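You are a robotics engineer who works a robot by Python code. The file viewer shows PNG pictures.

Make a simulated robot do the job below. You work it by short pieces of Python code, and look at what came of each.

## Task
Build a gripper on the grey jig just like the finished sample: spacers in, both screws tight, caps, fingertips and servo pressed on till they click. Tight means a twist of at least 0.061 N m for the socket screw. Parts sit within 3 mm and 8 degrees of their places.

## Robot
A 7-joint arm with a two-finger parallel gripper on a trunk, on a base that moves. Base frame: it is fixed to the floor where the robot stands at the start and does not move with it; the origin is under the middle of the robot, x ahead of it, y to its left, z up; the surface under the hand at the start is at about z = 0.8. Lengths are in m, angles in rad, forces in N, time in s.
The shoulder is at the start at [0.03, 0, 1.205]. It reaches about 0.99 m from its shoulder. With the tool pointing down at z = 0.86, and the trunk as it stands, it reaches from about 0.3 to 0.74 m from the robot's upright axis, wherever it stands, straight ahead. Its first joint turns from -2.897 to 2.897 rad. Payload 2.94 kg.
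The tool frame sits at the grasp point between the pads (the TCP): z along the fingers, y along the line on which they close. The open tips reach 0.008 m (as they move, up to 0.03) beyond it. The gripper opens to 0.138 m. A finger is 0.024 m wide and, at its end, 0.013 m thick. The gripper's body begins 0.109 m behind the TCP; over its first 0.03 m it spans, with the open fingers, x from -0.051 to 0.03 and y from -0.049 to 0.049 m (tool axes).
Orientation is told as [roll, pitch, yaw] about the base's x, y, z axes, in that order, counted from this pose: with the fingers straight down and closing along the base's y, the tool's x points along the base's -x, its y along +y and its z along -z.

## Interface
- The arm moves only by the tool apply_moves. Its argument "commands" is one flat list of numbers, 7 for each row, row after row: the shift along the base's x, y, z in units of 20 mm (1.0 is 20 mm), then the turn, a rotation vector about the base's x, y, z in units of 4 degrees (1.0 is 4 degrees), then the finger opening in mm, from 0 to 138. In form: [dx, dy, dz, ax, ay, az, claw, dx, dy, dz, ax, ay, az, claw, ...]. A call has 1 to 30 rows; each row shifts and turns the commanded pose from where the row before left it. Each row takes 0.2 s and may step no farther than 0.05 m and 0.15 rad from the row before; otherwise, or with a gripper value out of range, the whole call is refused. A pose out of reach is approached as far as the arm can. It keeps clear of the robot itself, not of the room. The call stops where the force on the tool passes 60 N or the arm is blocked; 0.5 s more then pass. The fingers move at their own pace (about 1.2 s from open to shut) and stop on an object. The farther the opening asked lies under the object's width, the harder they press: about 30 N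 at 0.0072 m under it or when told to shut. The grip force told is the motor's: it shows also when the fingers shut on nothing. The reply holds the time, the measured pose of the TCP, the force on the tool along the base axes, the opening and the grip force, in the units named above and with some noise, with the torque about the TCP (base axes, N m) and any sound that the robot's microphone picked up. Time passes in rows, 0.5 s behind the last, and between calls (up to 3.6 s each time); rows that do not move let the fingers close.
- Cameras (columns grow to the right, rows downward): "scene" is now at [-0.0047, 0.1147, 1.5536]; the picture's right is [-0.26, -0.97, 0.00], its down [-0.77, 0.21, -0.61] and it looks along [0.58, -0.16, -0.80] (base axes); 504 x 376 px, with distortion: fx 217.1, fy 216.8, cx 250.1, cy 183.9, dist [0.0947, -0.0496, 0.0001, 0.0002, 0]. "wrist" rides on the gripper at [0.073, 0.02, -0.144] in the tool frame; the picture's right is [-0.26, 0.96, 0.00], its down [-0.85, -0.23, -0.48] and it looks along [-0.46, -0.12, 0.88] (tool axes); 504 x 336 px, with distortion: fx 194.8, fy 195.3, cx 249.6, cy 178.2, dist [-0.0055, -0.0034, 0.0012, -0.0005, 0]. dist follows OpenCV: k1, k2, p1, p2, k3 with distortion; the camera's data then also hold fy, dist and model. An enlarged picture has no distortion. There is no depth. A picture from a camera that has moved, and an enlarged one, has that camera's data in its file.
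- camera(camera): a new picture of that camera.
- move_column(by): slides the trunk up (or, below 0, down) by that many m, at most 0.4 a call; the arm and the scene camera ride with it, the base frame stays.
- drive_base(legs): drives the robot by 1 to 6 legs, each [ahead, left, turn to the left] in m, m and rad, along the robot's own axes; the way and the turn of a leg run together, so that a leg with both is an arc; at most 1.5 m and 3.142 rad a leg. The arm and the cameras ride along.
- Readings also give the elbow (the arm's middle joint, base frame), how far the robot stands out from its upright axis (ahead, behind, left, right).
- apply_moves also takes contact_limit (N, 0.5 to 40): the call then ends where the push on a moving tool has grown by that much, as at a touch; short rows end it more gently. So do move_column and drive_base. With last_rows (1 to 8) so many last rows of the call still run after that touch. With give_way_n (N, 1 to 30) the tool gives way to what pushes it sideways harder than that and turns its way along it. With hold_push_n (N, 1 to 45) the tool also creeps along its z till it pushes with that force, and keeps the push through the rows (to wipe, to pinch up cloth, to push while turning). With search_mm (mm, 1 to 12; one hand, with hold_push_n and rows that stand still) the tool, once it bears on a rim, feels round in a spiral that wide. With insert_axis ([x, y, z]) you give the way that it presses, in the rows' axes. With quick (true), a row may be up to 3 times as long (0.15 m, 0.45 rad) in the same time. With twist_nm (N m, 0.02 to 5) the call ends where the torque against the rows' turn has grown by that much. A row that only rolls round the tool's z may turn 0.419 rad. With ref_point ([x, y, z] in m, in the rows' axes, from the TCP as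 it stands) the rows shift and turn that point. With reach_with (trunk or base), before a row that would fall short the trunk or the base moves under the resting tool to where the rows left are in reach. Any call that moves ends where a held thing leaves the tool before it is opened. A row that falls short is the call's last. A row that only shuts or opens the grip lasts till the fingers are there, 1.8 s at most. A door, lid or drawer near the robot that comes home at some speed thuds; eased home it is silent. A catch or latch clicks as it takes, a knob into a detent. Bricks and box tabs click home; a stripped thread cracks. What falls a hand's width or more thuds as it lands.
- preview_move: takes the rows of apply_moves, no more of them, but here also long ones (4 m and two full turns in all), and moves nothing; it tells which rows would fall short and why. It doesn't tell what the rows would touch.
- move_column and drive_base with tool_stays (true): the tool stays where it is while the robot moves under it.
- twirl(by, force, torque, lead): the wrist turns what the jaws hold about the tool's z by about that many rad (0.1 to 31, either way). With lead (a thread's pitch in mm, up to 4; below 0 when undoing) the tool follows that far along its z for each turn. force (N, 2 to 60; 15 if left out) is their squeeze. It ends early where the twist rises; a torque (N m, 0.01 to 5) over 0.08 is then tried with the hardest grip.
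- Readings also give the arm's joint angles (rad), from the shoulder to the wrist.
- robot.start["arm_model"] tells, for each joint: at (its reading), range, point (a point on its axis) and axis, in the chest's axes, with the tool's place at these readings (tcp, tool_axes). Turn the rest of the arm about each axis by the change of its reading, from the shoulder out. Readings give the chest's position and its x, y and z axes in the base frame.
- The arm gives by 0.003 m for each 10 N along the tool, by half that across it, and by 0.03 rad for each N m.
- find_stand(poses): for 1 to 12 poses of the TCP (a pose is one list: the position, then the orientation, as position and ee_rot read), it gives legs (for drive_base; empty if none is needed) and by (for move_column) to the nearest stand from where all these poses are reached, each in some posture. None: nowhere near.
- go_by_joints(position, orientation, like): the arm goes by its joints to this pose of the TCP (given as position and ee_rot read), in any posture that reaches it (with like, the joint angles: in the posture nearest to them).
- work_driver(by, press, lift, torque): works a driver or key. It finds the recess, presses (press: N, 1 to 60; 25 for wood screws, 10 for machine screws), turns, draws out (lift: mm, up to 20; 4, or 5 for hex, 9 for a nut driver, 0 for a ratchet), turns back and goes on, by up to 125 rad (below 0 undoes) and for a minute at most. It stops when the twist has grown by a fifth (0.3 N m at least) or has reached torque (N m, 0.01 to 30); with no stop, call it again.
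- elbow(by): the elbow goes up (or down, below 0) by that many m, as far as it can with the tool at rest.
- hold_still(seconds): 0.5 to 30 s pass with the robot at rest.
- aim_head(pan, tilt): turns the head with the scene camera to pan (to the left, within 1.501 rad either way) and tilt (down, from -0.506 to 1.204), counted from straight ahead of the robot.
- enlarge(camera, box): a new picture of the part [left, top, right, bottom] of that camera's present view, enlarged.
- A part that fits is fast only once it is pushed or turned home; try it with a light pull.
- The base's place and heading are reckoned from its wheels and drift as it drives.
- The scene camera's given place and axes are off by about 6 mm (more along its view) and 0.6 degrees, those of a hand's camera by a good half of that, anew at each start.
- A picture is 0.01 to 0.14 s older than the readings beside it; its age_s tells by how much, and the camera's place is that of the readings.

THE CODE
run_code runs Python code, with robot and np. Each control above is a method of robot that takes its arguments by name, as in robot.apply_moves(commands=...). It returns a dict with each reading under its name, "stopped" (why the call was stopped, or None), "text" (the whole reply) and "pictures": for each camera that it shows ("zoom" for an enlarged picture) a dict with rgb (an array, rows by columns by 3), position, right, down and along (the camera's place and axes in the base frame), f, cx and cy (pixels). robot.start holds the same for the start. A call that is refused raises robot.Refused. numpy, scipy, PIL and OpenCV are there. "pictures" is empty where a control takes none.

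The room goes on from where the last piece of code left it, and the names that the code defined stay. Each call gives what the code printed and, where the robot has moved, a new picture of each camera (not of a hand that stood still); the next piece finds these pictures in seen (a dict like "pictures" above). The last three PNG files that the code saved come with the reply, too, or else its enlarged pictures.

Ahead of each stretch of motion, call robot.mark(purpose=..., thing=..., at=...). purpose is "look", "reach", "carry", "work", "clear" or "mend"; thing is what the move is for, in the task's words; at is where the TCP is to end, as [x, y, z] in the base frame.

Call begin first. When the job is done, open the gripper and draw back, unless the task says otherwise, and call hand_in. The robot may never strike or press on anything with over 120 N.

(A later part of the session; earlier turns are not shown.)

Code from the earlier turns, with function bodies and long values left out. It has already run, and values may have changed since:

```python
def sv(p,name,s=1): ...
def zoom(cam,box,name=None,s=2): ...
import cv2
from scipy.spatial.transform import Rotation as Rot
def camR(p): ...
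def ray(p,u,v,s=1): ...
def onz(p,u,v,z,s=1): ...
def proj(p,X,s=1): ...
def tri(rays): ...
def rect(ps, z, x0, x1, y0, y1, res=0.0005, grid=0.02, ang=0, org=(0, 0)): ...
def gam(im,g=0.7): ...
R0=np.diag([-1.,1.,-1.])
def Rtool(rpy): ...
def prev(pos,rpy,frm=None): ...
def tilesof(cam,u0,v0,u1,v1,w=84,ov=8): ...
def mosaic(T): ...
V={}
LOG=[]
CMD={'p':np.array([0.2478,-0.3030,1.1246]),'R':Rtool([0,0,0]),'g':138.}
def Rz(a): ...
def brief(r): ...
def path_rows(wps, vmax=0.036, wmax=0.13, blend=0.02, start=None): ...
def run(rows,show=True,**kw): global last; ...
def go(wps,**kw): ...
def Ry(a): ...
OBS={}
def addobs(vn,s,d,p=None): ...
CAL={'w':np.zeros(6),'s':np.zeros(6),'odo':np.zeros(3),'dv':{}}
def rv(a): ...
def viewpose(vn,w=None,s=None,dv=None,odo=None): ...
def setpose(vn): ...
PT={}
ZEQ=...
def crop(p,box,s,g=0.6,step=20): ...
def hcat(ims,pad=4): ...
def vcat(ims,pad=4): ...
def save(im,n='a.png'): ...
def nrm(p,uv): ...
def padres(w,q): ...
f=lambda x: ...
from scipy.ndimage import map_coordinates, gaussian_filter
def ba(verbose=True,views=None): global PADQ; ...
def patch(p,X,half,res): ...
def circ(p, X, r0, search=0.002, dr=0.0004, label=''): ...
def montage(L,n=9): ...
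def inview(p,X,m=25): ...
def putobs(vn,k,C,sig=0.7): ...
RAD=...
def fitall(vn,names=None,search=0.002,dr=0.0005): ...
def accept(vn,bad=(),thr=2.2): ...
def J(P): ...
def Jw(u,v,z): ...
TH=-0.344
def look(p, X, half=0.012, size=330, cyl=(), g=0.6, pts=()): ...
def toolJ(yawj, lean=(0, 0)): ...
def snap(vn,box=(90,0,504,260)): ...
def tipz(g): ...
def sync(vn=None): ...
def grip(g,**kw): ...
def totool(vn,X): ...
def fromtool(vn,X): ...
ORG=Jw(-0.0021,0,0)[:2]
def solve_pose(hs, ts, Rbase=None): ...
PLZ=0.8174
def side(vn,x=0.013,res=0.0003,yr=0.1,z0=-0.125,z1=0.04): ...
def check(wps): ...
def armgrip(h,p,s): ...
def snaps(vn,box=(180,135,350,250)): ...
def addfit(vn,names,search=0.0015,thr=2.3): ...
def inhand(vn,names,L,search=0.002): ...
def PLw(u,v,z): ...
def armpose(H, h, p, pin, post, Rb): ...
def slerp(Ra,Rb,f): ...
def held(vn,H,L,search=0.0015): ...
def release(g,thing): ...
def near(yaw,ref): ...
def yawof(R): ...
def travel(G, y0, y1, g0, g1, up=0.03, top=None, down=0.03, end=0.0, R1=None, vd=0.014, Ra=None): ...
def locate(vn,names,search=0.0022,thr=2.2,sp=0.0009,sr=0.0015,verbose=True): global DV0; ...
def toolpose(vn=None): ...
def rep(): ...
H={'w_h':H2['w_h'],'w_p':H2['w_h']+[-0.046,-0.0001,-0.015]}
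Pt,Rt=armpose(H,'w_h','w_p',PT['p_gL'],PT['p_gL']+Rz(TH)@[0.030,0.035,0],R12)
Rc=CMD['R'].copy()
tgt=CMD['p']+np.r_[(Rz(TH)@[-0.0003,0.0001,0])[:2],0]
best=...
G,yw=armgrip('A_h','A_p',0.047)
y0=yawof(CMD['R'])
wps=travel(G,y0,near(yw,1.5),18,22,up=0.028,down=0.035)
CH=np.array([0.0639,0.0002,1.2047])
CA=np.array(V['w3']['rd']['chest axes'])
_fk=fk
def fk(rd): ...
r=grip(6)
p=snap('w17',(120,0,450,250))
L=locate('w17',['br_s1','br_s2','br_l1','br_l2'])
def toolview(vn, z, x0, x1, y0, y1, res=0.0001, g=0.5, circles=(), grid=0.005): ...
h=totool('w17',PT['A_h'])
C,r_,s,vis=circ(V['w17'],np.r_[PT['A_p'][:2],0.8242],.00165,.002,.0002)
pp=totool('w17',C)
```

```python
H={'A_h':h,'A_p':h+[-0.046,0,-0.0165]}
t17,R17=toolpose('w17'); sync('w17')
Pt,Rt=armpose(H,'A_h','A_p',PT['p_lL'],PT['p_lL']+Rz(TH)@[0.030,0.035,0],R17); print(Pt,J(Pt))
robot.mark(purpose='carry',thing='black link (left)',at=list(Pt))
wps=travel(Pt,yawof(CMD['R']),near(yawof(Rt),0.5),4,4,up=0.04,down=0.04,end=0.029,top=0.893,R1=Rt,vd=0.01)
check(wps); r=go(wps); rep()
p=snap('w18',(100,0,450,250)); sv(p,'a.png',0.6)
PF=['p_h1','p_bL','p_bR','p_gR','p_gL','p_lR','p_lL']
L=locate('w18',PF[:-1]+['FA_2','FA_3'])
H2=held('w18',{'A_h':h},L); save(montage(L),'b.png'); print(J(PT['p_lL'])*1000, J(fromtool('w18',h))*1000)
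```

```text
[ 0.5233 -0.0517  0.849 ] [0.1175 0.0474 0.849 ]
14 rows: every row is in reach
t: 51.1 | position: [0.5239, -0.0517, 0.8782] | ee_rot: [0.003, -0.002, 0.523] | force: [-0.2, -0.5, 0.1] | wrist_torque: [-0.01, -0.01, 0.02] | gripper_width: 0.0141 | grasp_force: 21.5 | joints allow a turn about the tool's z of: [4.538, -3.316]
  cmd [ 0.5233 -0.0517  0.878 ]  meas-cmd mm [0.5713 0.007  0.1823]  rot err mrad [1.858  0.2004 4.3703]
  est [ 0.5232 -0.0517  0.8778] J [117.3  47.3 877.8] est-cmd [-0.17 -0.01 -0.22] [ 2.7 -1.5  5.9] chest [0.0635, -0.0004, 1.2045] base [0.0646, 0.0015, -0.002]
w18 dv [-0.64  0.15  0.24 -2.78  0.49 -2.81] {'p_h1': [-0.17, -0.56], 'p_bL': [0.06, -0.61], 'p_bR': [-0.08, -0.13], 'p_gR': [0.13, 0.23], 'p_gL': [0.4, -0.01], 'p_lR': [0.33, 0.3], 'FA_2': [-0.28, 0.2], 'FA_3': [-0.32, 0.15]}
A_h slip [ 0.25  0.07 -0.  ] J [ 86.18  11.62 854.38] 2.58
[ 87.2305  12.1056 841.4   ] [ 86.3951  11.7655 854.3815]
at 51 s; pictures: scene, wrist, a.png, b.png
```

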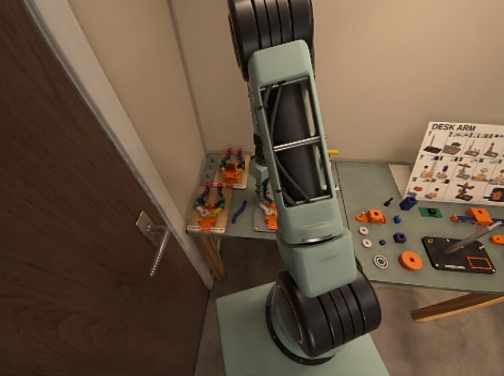

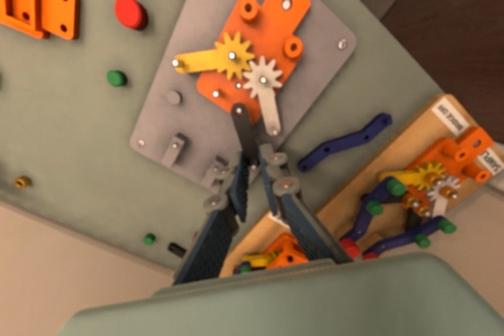

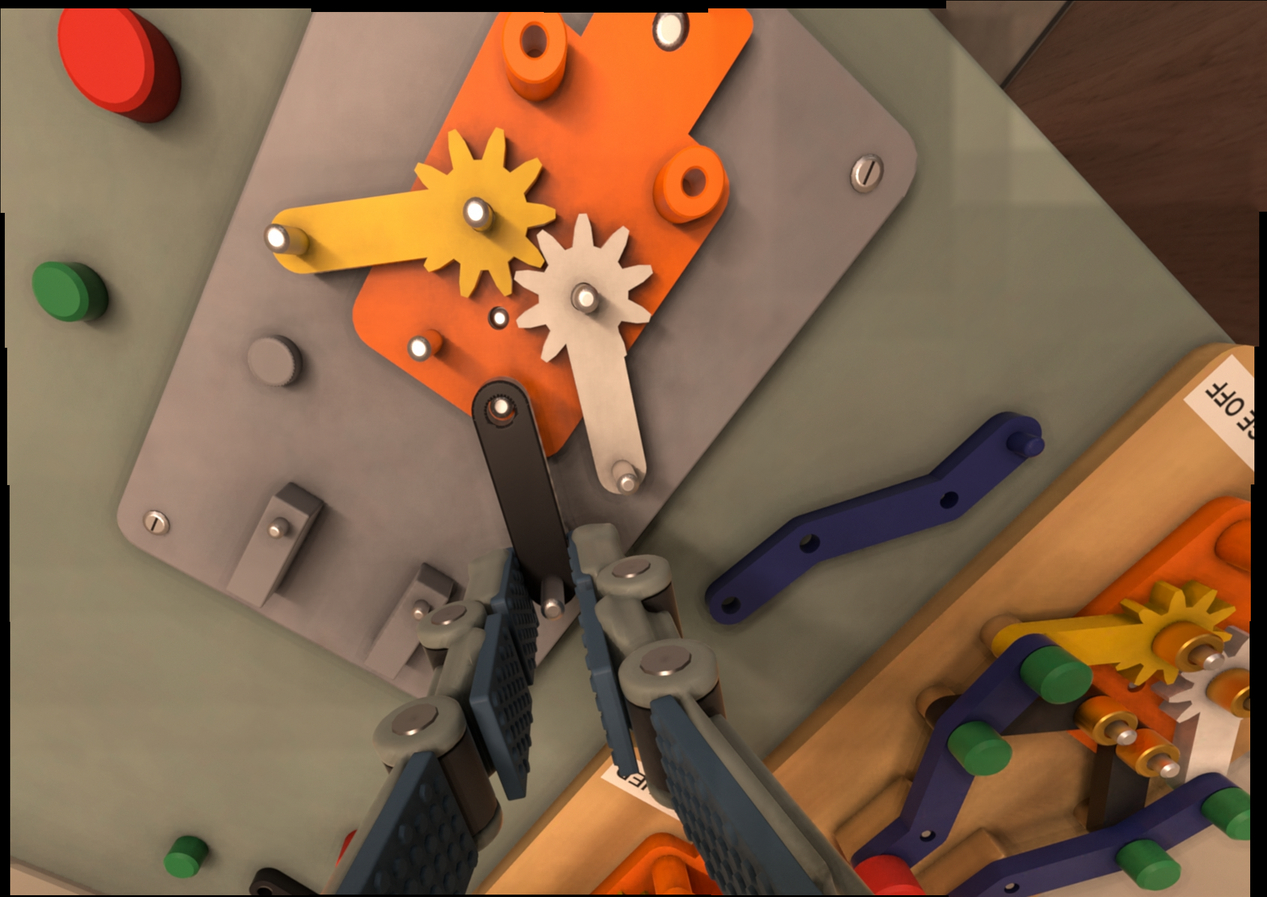

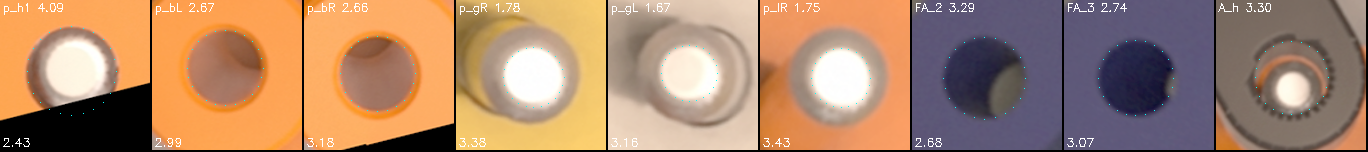

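```python
PT['p_h2']=PT['p_h2']; RAD['p_h2']=2.85; RAD['p_bL']=RAD['p_bR']=2.7
for v in('w9','w13','w15','w18'):
    fitall(v,['p_h1','p_h2','p_bL','p_bR','p_gR','p_gL','p_lR','p_lL','FA_1','FA_2','FA_3','FB_2','FB_3','br_l1'],0.0012,0.0002); accept(v,thr=2.6,bad=['p_gR'] if v=='w9' else ['p_gL'] if v=='w13' else [])
    print(v,list(OBS[v]))
for v in('w16',): addfit(v,['br_s1','br_s2','br_l1','br_l2'])
ZEQ+=[['p_gR','p_gL','p_lR','p_lL'],['p_bL','p_bR'],['p_h1','p_h2']]
sd=ba()
for k in sorted(PT): print(k,(J(PT[k])*1000).round(1),end='; ')
print()
h=totool('w17',PT['A_h']); print(h*1000)
H2=held('w18',{'A_h':h},[])
```

```text
w9 ['p_h1', 'p_h2', 'p_bL', 'p_bR', 'p_gL', 'p_lL', 'FB_2', 'FB_3', 'br_l1']
w13 ['p_h1', 'p_bL', 'p_bR', 'p_gR', 'p_lR', 'p_lL', 'FA_2', 'FA_3']
w15 ['p_h1', 'p_h2', 'p_bL', 'p_bR', 'p_gR', 'p_gL', 'p_lR', 'FA_2', 'FA_3']
w18 ['p_h2', 'p_bL', 'p_bR', 'p_gR', 'p_gL', 'p_lR', 'p_lL', 'FA_2', 'FA_3']
wrist mount [-1.7821 -2.7536  0.1736  3.074  -9.0889  4.213 ] sd [0.2685 0.169  0.8155 0.9409 0.7932 0.8384]
scene [-0.681   0.0989 -5.0494  6.6814 -8.1656 -5.7515] odo [-1.1483  0.3308 -0.4064] pad [12.1357 31.5328  0.1751  1.7189  8.0149 26.5031]
s1 49 rms mm 0.29 dv [-0.27  0.09  0.19  0.04  0.05 -0.01] []
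w2 38 rms mm 0.16 dv [-0.16 -0.13  0.24 -0.11 -0.16 -0.98] []
w1 30 rms mm 0.19 dv [ 0.08 -0.02 -0.    0.51  0.26 -0.29] []
s0 37 rms mm 0.11 dv [ 0.22 -0.06 -0.11 -0.03 -0.11  0.09] []
w0 25 rms mm 0.07 dv [-0.09  0.02  0.29  0.43 -0.28 -0.02] []
w3 10 rms mm 0.02 dv [-0.05  0.03 -0.43 -0.2   0.02  0.24] []
w7 7 rms mm 0.06 dv [-0.08  0.29 -0.31 -0.07 -0.2   1.02] []
w5 5 rms mm 0.02 dv [ 0.46 -0.02  0.3  -0.22 -0.09  0.02] []
w6 5 rms mm 0.02 dv [ 0.45  0.34  0.51 -0.33 -0.12  1.23] []
w9 9 rms mm 0.05 dv [-0.09 -0.31 -0.85  0.37  0.21 -3.07] []
w13 8 rms mm 0.05 dv [-0.79  0.4  -0.26  0.3   0.28  0.15] []
w15 9 rms mm 0.05 dv [ 0.1  -0.34 -0.26 -0.02 -0.35  0.22] []
w18 9 rms mm 0.03 dv [-0.18 -0.22  0.06 -0.65  0.28  0.11] []
w16 4 rms mm 0.02 dv [ 0.27 -0.03  0.61 -0.09  0.12  0.06] []
A_h [ 197.3 -154.   807.2]; A_p [ 179.5 -111.4  821.2]; B_h [327.2  36.9 807.2]; B_p [335.5  82.7 821.2]; FA_1 [104.6 114.5 806.9]; FA_2 [ 73.1 121.  806.9]; FA_3 [ 37.5 147.5 806.9]; FB_1 [  28.9 -243.4  806.9]; FB_2 [  19.2 -212.7  806.9]; FB_3 [ -10.8 -179.9  806.8]; b_bL [273.9 -85.4 825.1]; b_bR [ 270.4 -129.1  825. ]; b_gL [303.8 -94.1 831.7]; b_gR [ 301.3 -125.   831.7]; b_h1 [ 249.3 -105.3  807.1]; b_h2 [ 322.1 -111.1  807.1]; b_lL [ 334.1 -100.4  831.7]; b_lR [ 333.2 -124.4  831.7]; br_g1 [ 129.9 -187.1  808. ]; br_l1 [ 121.1 -156.6  807.1]; br_l2 [  97.5 -160.7  807.1]; br_s1 [ 142.  -218.9  807.1]; br_s2 [  98.7 -226.4  807.1]; f_h [184.  189.6 817.1]; g1 [ 135.7 -104.8  809.3]; g2 [235.3  69.7 809.3]; g3 [329.1   0.4 809.3]; g4 [325.8 294.6 809.3]; j_FL [186.   59.4 809.5]; j_FR [185.9 -60.3 809.5]; j_NL [ -7.8  59.9 809.5]; j_NR [ -7.8 -60.1 809.5]; j_kL [156.1  23.7 830.6]; j_kR [155.8 -24.4 830.6]; j_pFL [117.9  46.8 816.2]; j_pFR [117.9 -47.3 816.3]; j_pNL [ 86.   50.4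 816.3]; j_pNR [ 85.9 -50.7 816.2]; key_h [ 326.4 -230.3  836.8]; p_bL [ 23.1  21.9 834. ]; p_bR [ 23.  -22.3 834. ]; p_gL [ 56.2  15.2 839.5]; p_gR [ 56.  -16.  839.5]; p_h1 [ -0.1  -0.1 815.8]; p_h2 [ 73.2  -0.4 815.8]; p_lL [ 88.3  11.6 839.5]; p_lR [ 88.2 -12.6 839.5]; r1 [  77.5 -108.   813.2]; r2 [284.3  64.9 813.2]; s_h [-26.7 248.  816.9]; sp1 [ 325.5 -173.9  808.7]; sp2 [228.8 297.2 808.7]; sp3 [285.  295.6 808.7]; sp4 [196.3 288.9 808.7]; w_h [276.7   6.3 807.1]; w_p [236.5 -16.4 821.2]; y_h [ 271.7 -220.9  807.1]; y_p [ 280.  -175.5  821.1]; 
[46.694  -0.005  24.2611]
A_h slip [-0.06 -0.02  0.  ] J [ 86.96  11.43 853.44] 2.58
at 51 s; pictures: none, as the robot has not moved
```

```python
ZT=0.7992; PLZ=0.816
h=H2['A_h']; H={'A_h':h,'A_p':h+[-0.046,0,-0.0165]}
t17,R17=toolpose('w17'); sync('w18')
Pt,Rt=armpose(H,'A_h','A_p',PT['p_lL'],PT['p_lL']+Rz(TH)@[0.030,0.035,0],R17)
r=go([(Pt+[0,0,0.0265],Rt,4,0.003),(Pt+[0,0,0.0],Rt,4,0.004)],contact_limit=7); rep()
p=snap('w19',(100,0,450,250)); sv(p,'a.png',0.6)
PF=['p_h1','p_h2','p_bL','p_bR','p_gR','p_gL','p_lR','p_lL']
L=locate('w19',PF+['FA_2','FA_3'])
print('link top J',J(fromtool('w19',H['A_h']))*1000,J(fromtool('w19',H['A_p']))*1000)
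save(gam(rect([V['w19']],PLZ+.008,0.04,0.135,-0.06,0.075,res=0.00014,grid=0,ang=TH,org=ORG)),'b.png')
```

```text
t: 53.3 | position: [0.5254, -0.0514, 0.849] | ee_rot: [-0.003, 0.003, 0.516] | force: [0.9, 0.1, 2.0] | wrist_torque: [0.01, 0.0, -0.01] | gripper_width: 0.0141 | grasp_force: 21.2 | joints allow a turn about the tool's z of: [4.538, -3.316]
  cmd [ 0.5243 -0.0525  0.8483]  meas-cmd mm [1.1247 1.0805 0.6805]  rot err mrad [-5.8289  1.5724 -2.6287]
  est [ 0.5244 -0.0518  0.8489] J [118.5  47.7 848.9] est-cmd [0.14 0.69 0.57] [-4.5  0.3 -3. ] chest [0.0634, -0.0002, 1.2046] base [0.0646, 0.0015, -0.002]
w19 dv [-0.22 -0.51  0.58  0.59 -0.06 -0.37] {'p_h2': [-0.06, -0.1], 'p_bL': [-0.03, -0.01], 'p_gR': [-0.01, 0.06], 'p_gL': [-0.03, -0.05], 'p_lR': [-0.03, -0.06], 'p_lL': [0.06, 0.03], 'FA_2': [0.09, 0.1], 'FA_3': [-0.01, 0.05]}
link top J [ 88.3116  11.7377 825.2446] [118.3355  46.6083 841.7024]
at 53 s; pictures: scene, wrist, a.png, b.png
```

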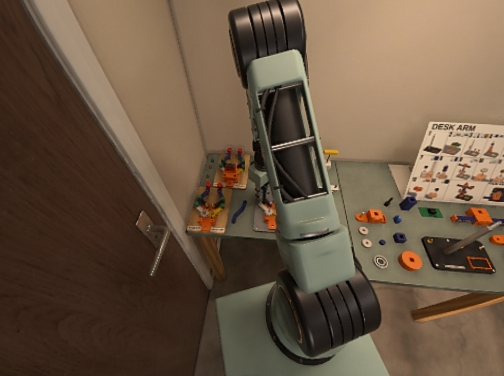

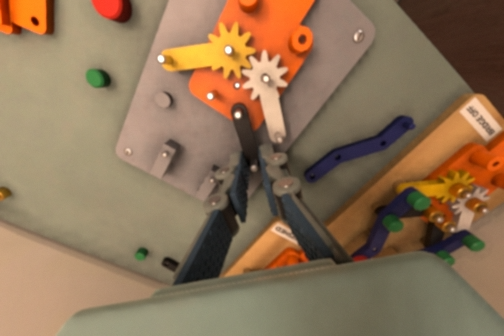

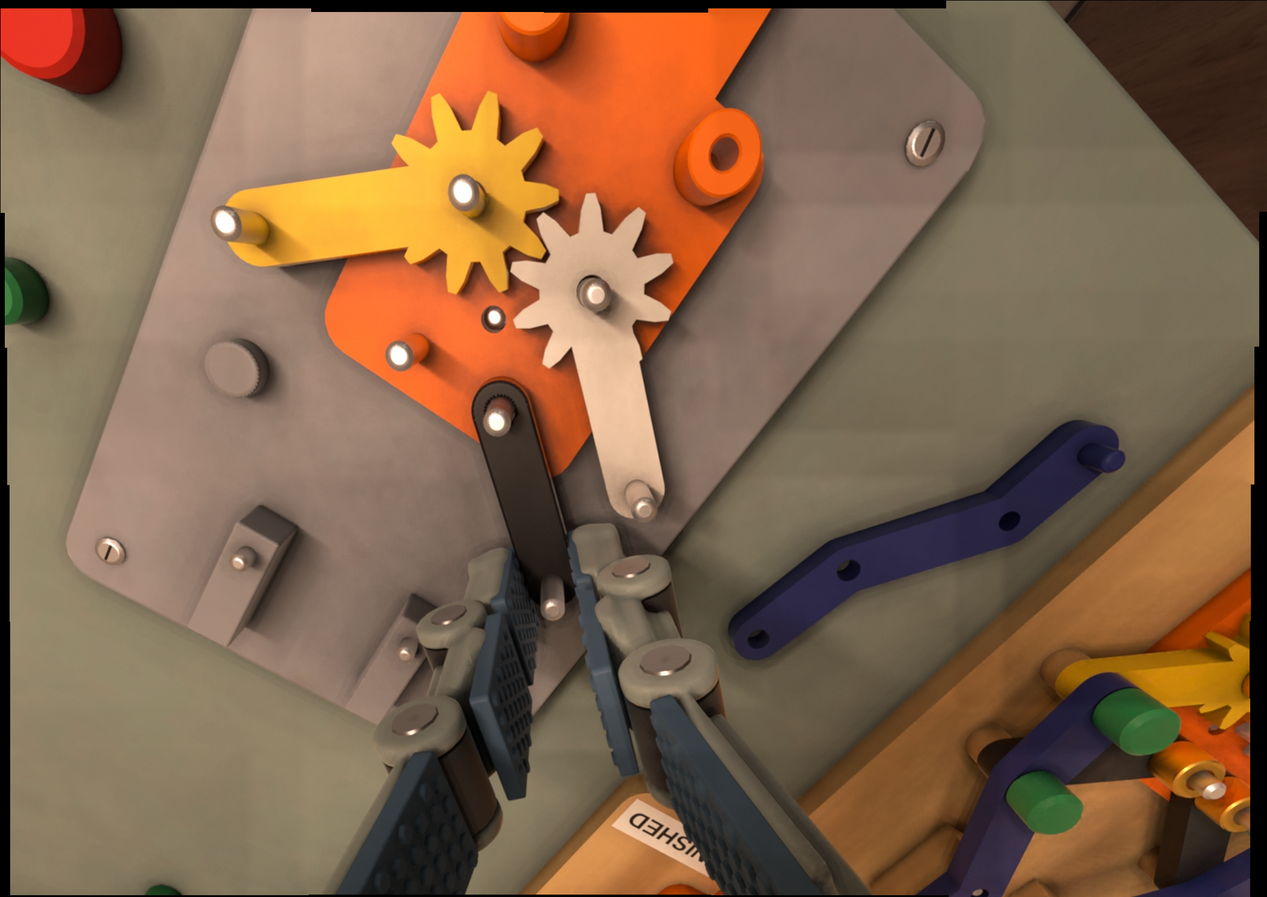

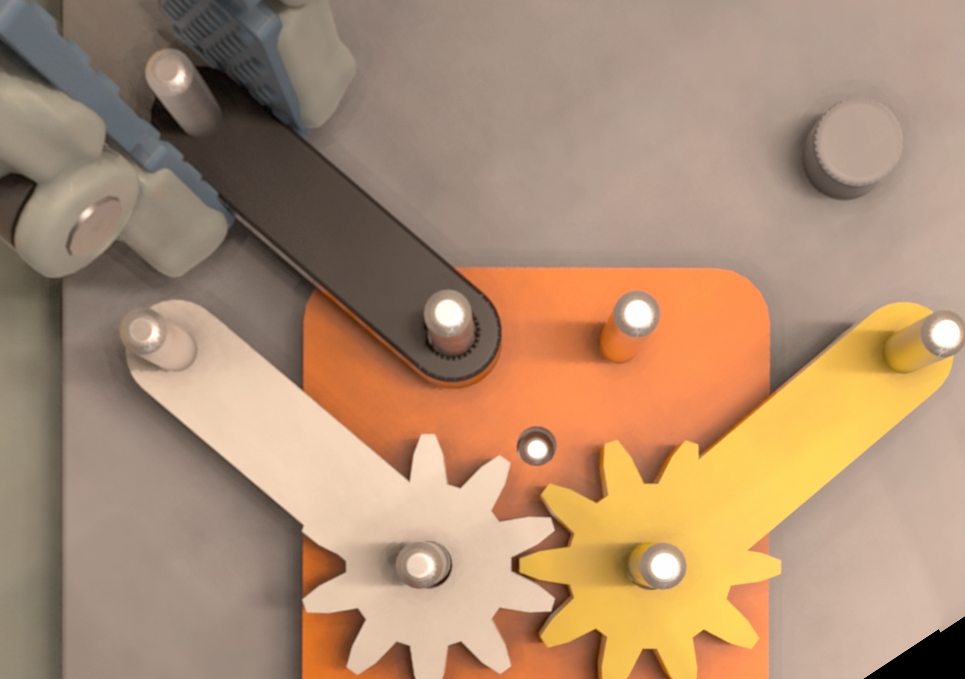

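```python
s=snaps('s19',(130,60,260,300)); 
save(cv2.resize(gam(s['rgb'],0.5),None,fx=0.75,fy=0.75,interpolation=cv2.INTER_AREA),'a.png')
save(gam(rect([V['s19']],0.0,-0.25,0.45,0.1,0.5,res=0.0007,grid=0.05,ang=TH,org=ORG),0.45),'b.png')
V['w19b']=mosaic(tilesof('wrist',300,0,504,260)); V['w19b']['rd']=LOG[-1]; CAL['dv']['w19b']=CAL['dv']['w19']; setpose('w19b')
save(cv2.resize(gam(V['w19b']['rgb'],0.5),None,fx=0.6,fy=0.6,interpolation=cv2.INTER_AREA),'c.png')
```

```text
at 53 s; pictures: a.png, b.png, c.png
```

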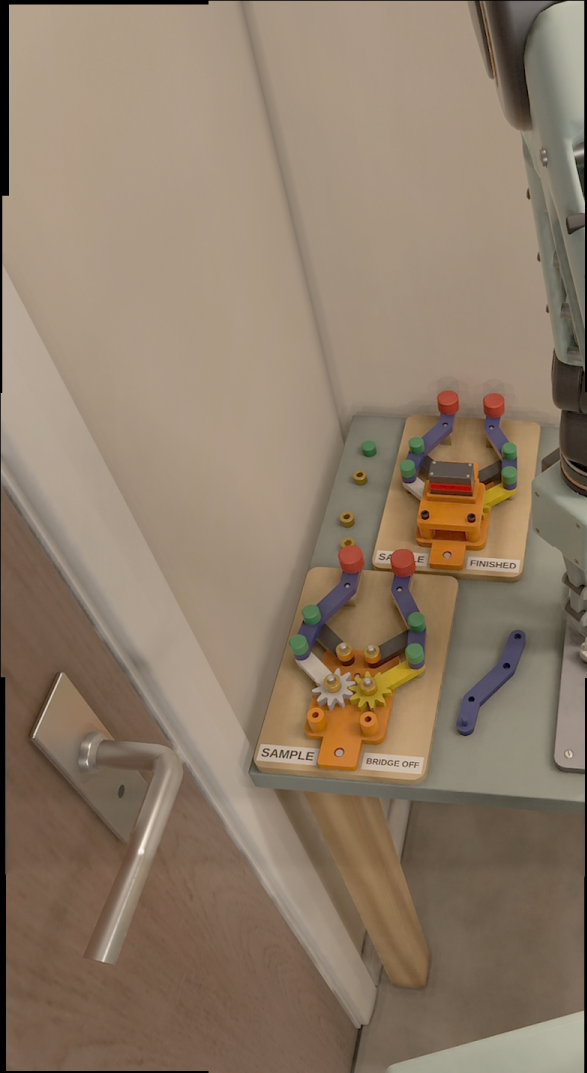

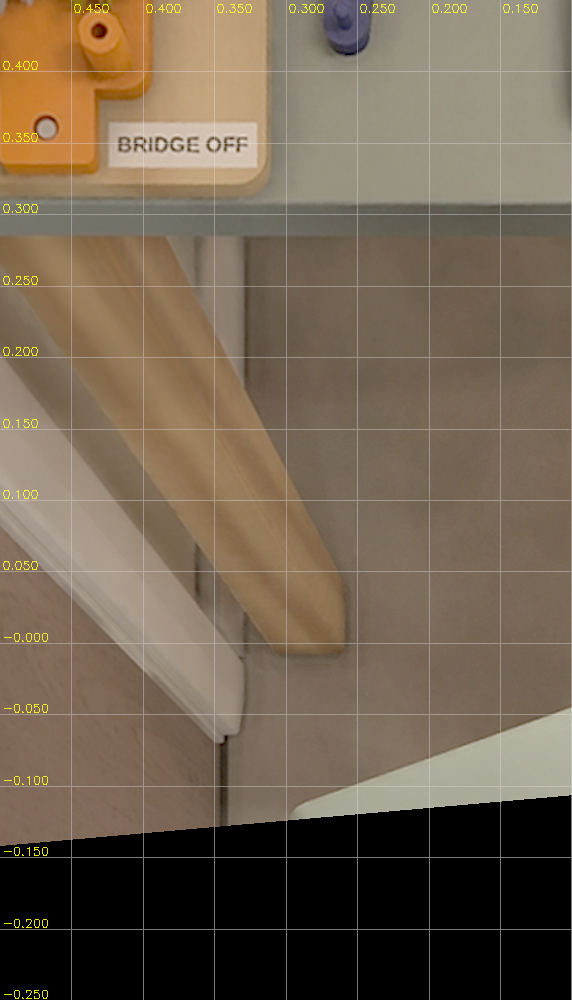

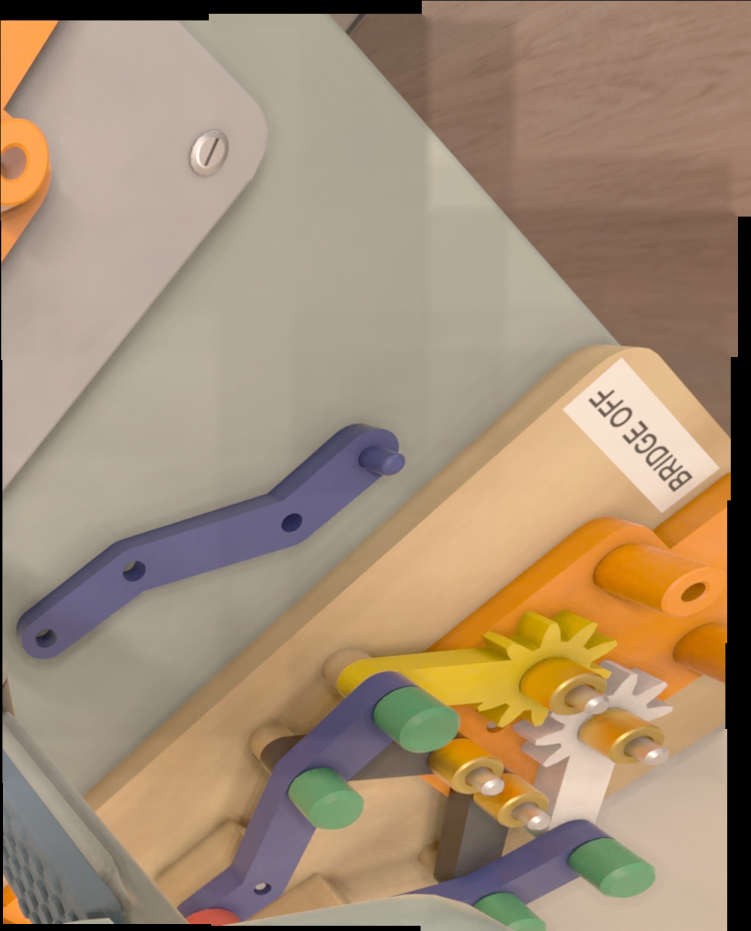

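```python
def wallview(vn,u,v0,v1,z0,z1,res=0.0006):
    p=V[vn]; Vv,Z=np.meshgrid(np.arange(v1,v0,-res),np.arange(z1,z0,-res)); Q=Rz(TH)
    P=np.stack([ORG[0]+Q[0,0]*u+Q[0,1]*Vv,ORG[1]+Q[1,0]*u+Q[1,1]*Vv,Z],-1)
    uv=proj(p,P).astype(np.float32); return cv2.remap(cv2.GaussianBlur(p['rgb'].astype(np.float32),(0,0),1.0),uv[...,0],uv[...,1],cv2.INTER_LINEAR)
def bp(im,s1=3,s2=25):
    g=np.log(im.mean(2)+5); return gaussian_filter(g,s1)-gaussian_filter(g,s2)
rows=[]
for vn in('s1','s0','w1','w2','w3','w7'):
    im=wallview(vn,0.39,-0.42,0.12,0.79,0.93); b=bp(im); rows.append(np.repeat((128+b*5000).clip(0,255).astype(np.uint8)[...,None],3,2))
save(vcat(rows),'a.png')
```

```text
at 53 s; pictures: a.png
```

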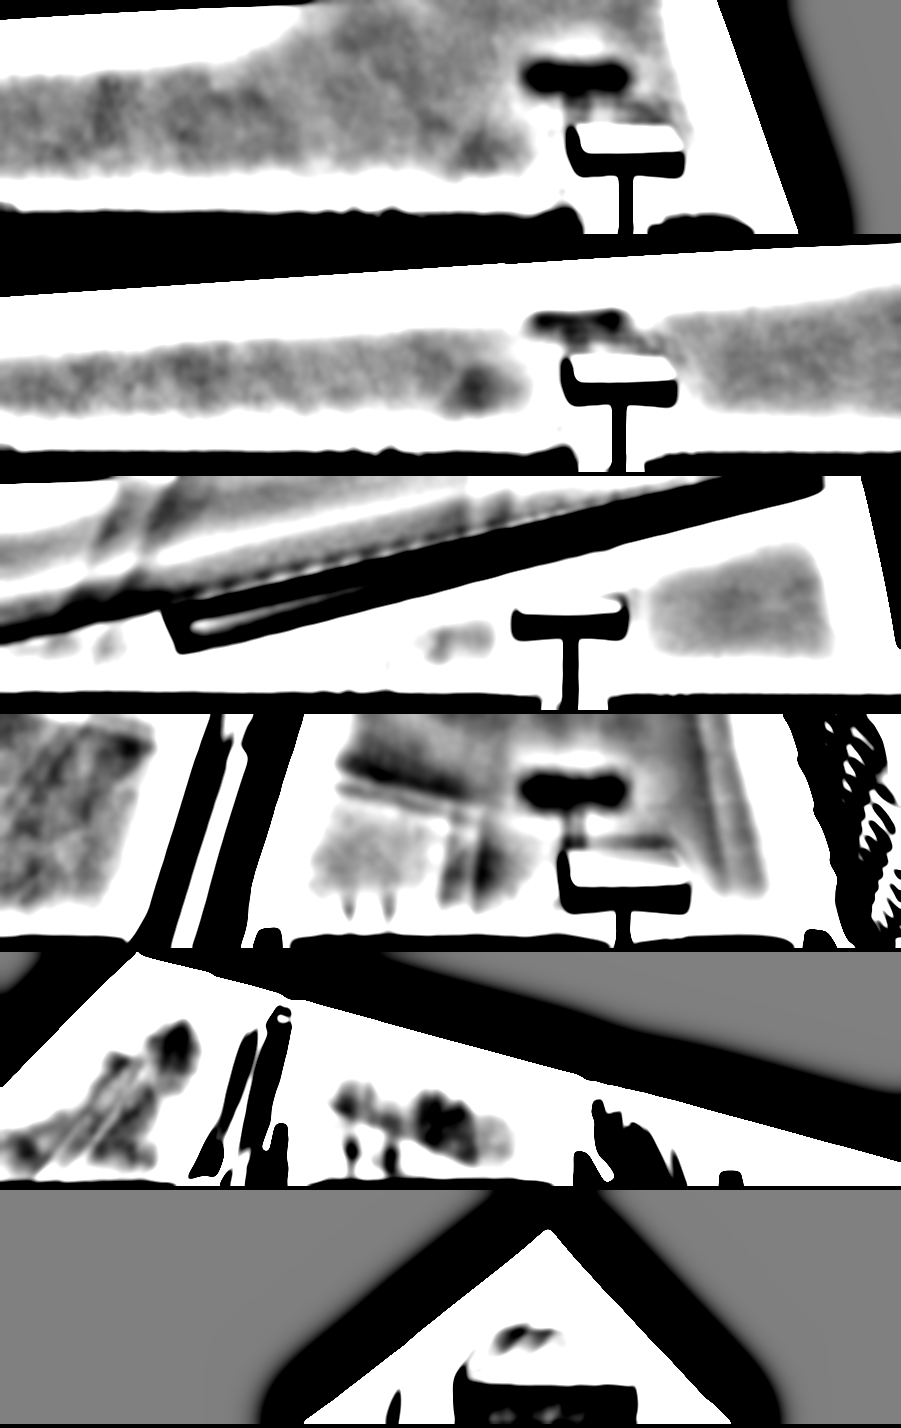

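```python
UJ=Rz(TH)@[1,0,0]; VJ=Rz(TH)@[0,1,0]
G,yw=armgrip('B_h','B_p',0.0465); print(J(G),yw)
ax=np.array([np.cos(yw),np.sin(yw),0]); RL=rv(-ax*np.radians(4))@Ry(yw); print('tool z in J',Rz(-TH)@RL[:,2])
tip=np.r_[G[:2],ZT+0.0035]-UJ*0.0008; GL=tip-RL[:,2]*tipz(14)
corn=np.array([[sx*.03,sy*.049,-0.109] for sx in(-1,1) for sy in(-1,1)]); print('body u',max(J(GL+RL@c)[0] for c in corn))
release(17.5,'black link (left)')
y0=yawof(CMD['R']); wps=travel(GL-UJ*0.008,y0,near(yw,1.0),17.5,22,up=0.028,down=0.03,end=0.03,R1=RL,top=0.89)
check(wps+[(GL,RL,22)])
robot.mark(purpose='reach',thing='black link (right)',at=list(GL))
r=go(wps,show=False)
r=go([(GL+[0,0,0.014]-UJ*0.001,RL,22,0.005),(GL,RL,22,0.005)],contact_limit=4); rep(); print(r['joint angles'],r['elbow'])
p=snap('w20',(90,0,450,250)); sv(p,'a.png',0.6)
L=locate('w20',['B_h','g3','g2','r2','j_FL','j_FR','f_h'])
print((totool('w20',PT['B_h'])*1000),(totool('w20',PT['B_p'])*1000)); save(montage(L),'b.png')
```

```text
[0.3355 0.0827 0.8308] 1.0469325884892628
tool z in J [ 0.0686 -0.0125 -0.9976]
body u 0.37865687104712037
11 rows: every row is in reach
t: 58.3 | position: [0.7377, -0.0902, 0.8326] | ee_rot: [-0.069, 0.006, 1.048] | force: [0.0, 0.2, 0.9] | wrist_torque: [0.0, -0.01, 0.01] | gripper_width: 0.0211 | grasp_force: 0.0 | joints allow a turn about the tool's z of: [4.712, -2.269]
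  cmd [ 0.738  -0.0907  0.8318]  meas-cmd mm [-0.2545  0.5383  0.8406]  rot err mrad [-4.7906  3.7029  1.065 ]
  est [ 0.7377 -0.0897  0.832 ] J [332.1  83.9 832. ] est-cmd [-0.28  1.    0.24] [-5.   1.8  2. ] chest [0.0634, -0.0002, 1.2048] base [0.0646, 0.0015, -0.002]
[0.023, 1.197, -0.195, 1.1, 0.206, 0.799, -1.279] [0.4396, -0.0149, 1.3056]
w20 dv [-0.24 -0.34  0.16 -0.05  0.09  0.05] {'g3': [-0.17, -0.03], 'g2': [0.09, -0.0], 'r2': [0.05, 0.07]}
[46.8332 -1.6237 25.3472] [ 0.3509 -2.7218 11.2255]
at 58 s; pictures: scene, wrist, a.png, b.png
```

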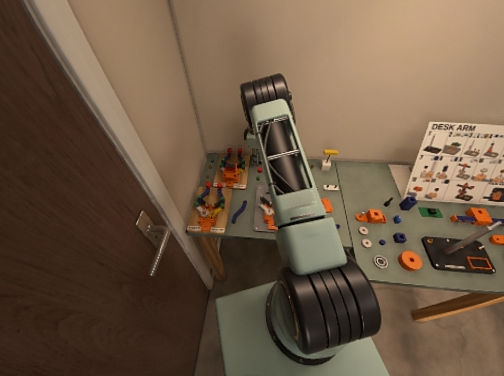

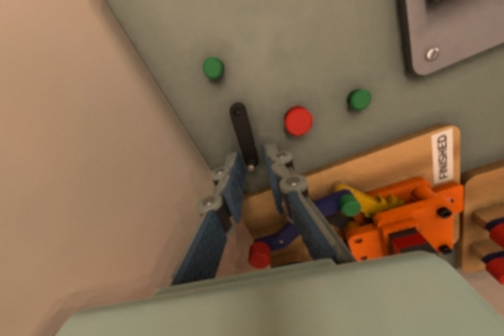

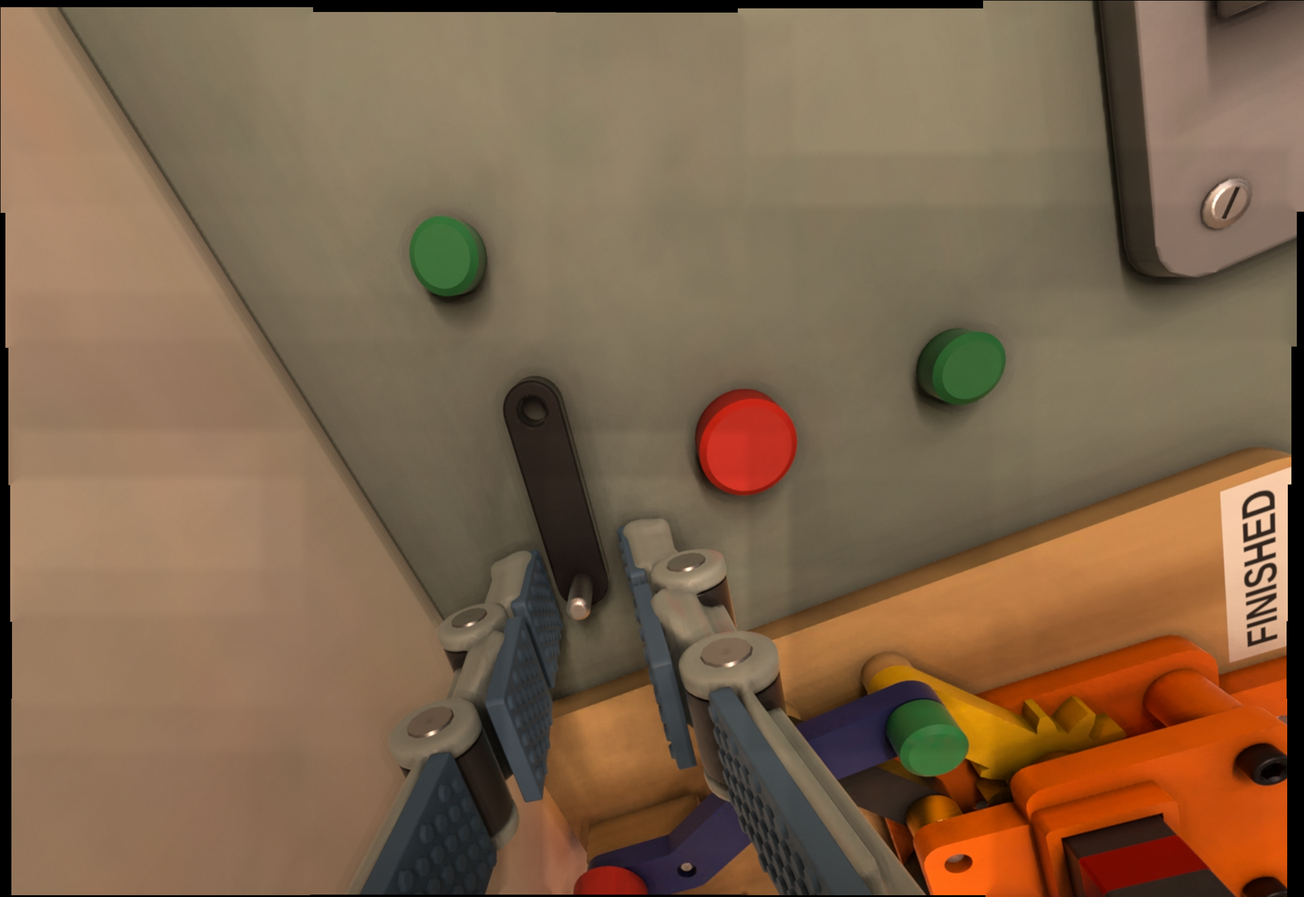

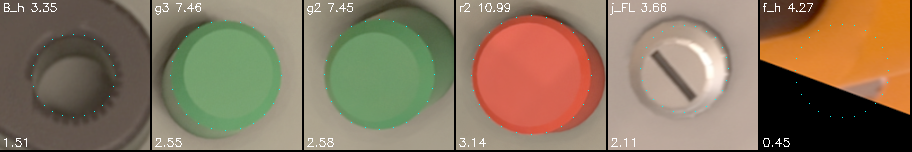

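```python
r=run([[0,0,-0.06,0,0,0,18],[0,0,0,0,0,0,12],[0,0,0,0,0,0,4],[0,0,0,0,0,0,4],[0,0,0,0,0,0,4]]); rep()
p=snap('w21',(120,0,450,250))
L=locate('w21',['g3','g2','r2','j_FL'])
h=totool('w21',PT['B_h']); print(h*1000)
C,r_,s,vis=circ(V['w21'],np.r_[PT['B_p'][:2],0.8237],.00165,.003,.0002); L.append(vis); pp=totool('w21',C); print(pp*1000,s)
save(vcat([hcat([toolview('w21',h[2],0.034,0.058,-0.012,0.012,0.00005,circles=[(h[0],0,.00325),(h[0],0,.007)]),toolview('w21',h[2],-0.02,0.058,-0.025,0.025,0.00016),toolview('w21',h[2]-.0165,-0.008,0.008,-0.008,0.008,0.00004,grid=0.002,circles=[(h[0]-.046,0,.0016)]),]),hcat([toolview('w17',H['A_h'][2]-.0165,-0.008,0.008,-0.008,0.008,0.00004,grid=0.002,circles=[(H['A_h'][0]-.046,0,.0016)])]+L)]),'a.png')
```

```text
t: 59.7 | position: [0.7396, -0.0895, 0.8303] | ee_rot: [-0.071, 0.006, 1.048] | force: [-0.7, -0.3, 1.8] | mean force: [-0.06, 0.22, 2.3] | wrist_torque: [-0.01, 0.02, -0.02] | gripper_width: 0.0144 | grasp_force: 26.9 | joints allow a turn about the tool's z of: [4.712, -2.269]
  cmd [ 0.738  -0.0907  0.8306]  meas-cmd mm [ 1.6455  1.2383 -0.2594]  rot err mrad [-5.7901  1.9706  1.071 ]
  est [ 0.7383 -0.0897  0.8299] J [332.6  84.1 829.9] est-cmd [ 0.33  1.05 -0.65] [-5.4  1.9  2.1] chest [0.0632, -0.0002, 1.2048] base [0.0646, 0.0015, -0.002]
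w21 dv [ 0.21 -0.51  0.35 -0.09  0.16  0.1 ] {'g3': [-0.38, -0.06], 'g2': [0.19, 0.0], 'r2': [0.05, 0.19]}
[47.3119 -0.8003 23.4103]
[ 3.4163 -0.5635  6.6357] 1.7297047853403387
at 60 s; pictures: scene, wrist, a.png
```

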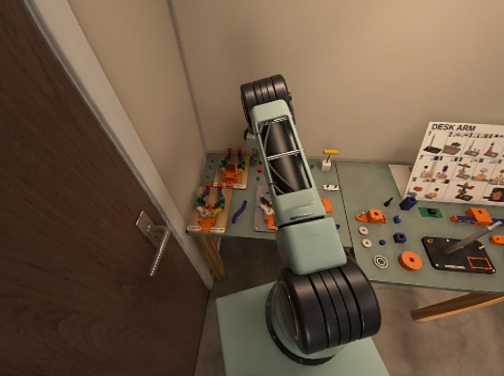

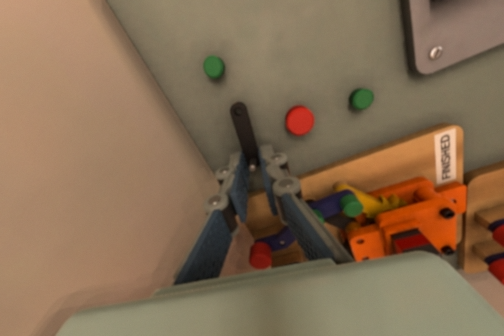

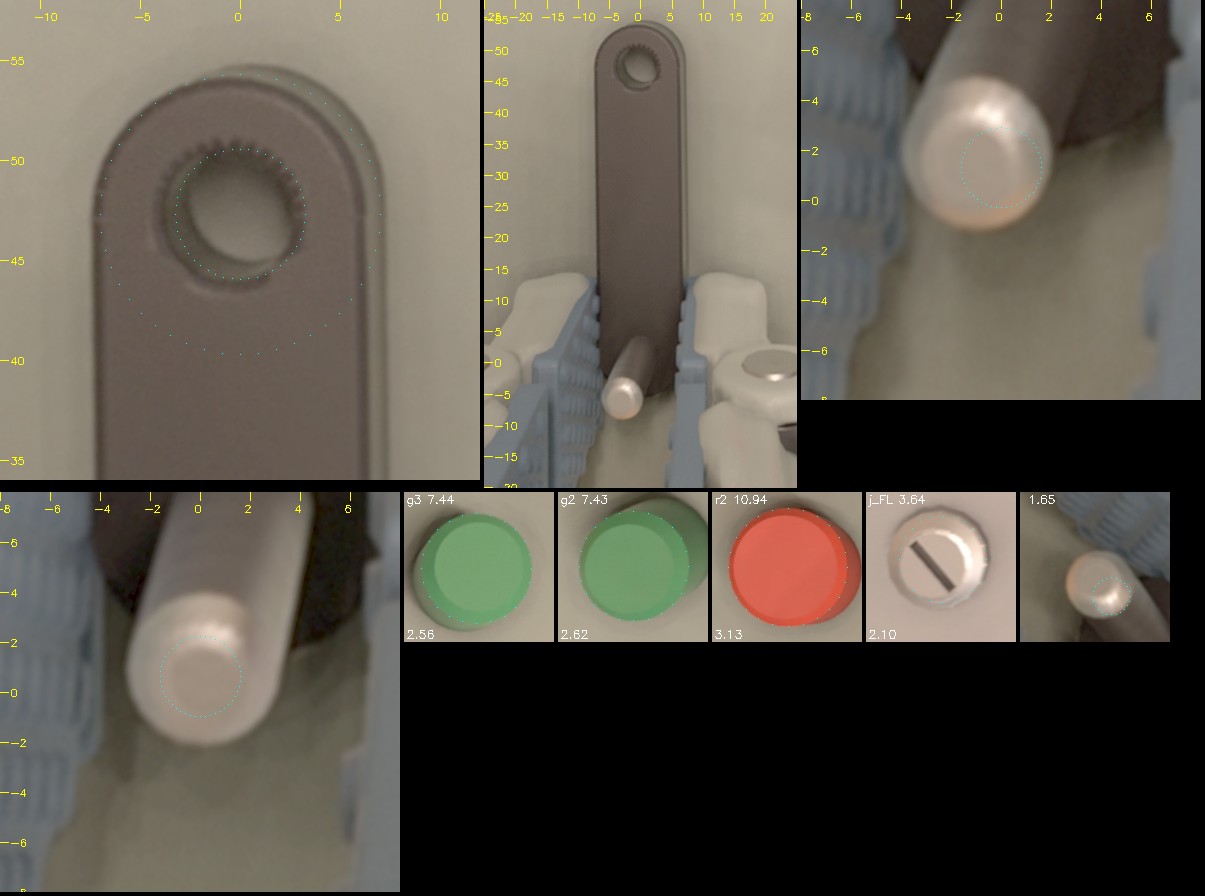

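```python
h=np.array([0.0473,-0.0003,h[2]]); RAD['B_h']=3.25
H={'B_h':h,'B_p':h+[-0.046,0,-0.0165]}
sync('w21')
Rb=R0@Rot.from_euler('x',0.02).as_matrix()
Pt,Rt=armpose(H,'B_h','B_p',PT['p_lR'],PT['p_lR']+Rz(TH)@[0.030,-0.035,0],Rb); print(Pt,J(Pt), 'pin axis',Rt@np.array([0,-0.75,-16.5])/16.5)
robot.mark(purpose='carry',thing='black link (right)',at=list(Pt))
wps=travel(Pt,yawof(CMD['R']),near(yawof(Rt),-1),4,4,up=0.04,down=0.04,end=0.029,top=0.895,R1=Rt,vd=0.01)
wps[0]=(wps[0][0]-UJ*0.006,)+wps[0][1:]
check(wps); r=go(wps); rep()
p=snap('w22',(100,0,450,250)); sv(p,'a.png',0.6)
L=locate('w22',['p_h2','p_bL','p_bR','p_gR','p_gL','p_lL','FB_2','FB_3','br_l1','br_l2'])
H2=held('w22',{'B_h':h},L); h=H2['B_h']
C,r_,s,vis=circ(V['w22'],PT['p_lR'],.00165,.001,.0002); L.append(vis); print('pin',J(C)*1000,J(PT['p_lR'])*1000,s)
save(vcat([hcat([toolview('w22',h[2],0.034,0.058,-0.012,0.012,0.00005,circles=[(h[0],h[1],.00325),(h[0],h[1],.007)]),toolview('w22',h[2],-0.02,0.058,-0.025,0.025,0.00016),toolview('w22',h[2]-.0165,-0.008,0.008,-0.008,0.008,0.00004,grid=0.002,circles=[(h[0]-.046,0,.0016)]),]),montage(L)]),'b.png')
```

```text
[ 0.4928 -0.1424  0.8474] [ 0.1193 -0.0482  0.8474] pin axis [-0.0238 -0.0089  1.0007]
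23 rows: every row is in reach
t: 64.8 | position: [0.4925, -0.1419, 0.8773] | ee_rot: [-0.022, -0.006, -1.22] | force: [-1.1, -0.7, 0.8] | wrist_torque: [0.0, 0.0, -0.02] | gripper_width: 0.0144 | grasp_force: 27.1 | joints allow a turn about the tool's z of: [3.142, -4.887]
  cmd [ 0.4928 -0.1424  0.8764]  meas-cmd mm [-0.2674  0.4551  0.9003]  rot err mrad [-6.3212 -0.2047 -6.6626]
  est [ 0.4927 -0.1429  0.8764] J [119.4 -48.8 876.4] est-cmd [-0.06 -0.59 -0.  ] [-5.5 -0.5 -4.4] chest [0.0635, -0.0002, 1.2045] base [0.0646, 0.0015, -0.002]
w22 dv [ 0.29 -0.7   0.33 -0.01 -0.12  0.21] {'p_h2': [-0.01, 0.17], 'p_bL': [-0.01, -0.13], 'p_bR': [-0.03, -0.01], 'p_gR': [-0.09, -0.06], 'p_gL': [0.01, 0.04], 'p_lL': [0.07, 0.01], 'FB_2': [0.01, 0.04], 'FB_3': [0.05, -0.01]}
B_h slip [-0.02 -0.22  0.  ] J [ 88.73 -13.51 853.07] 2.91
pin [ 88.2732 -13.0591 839.4927] [ 88.1536 -12.6006 839.4927] 1.849460592387653
at 65 s; pictures: scene, wrist, a.png, b.png
```

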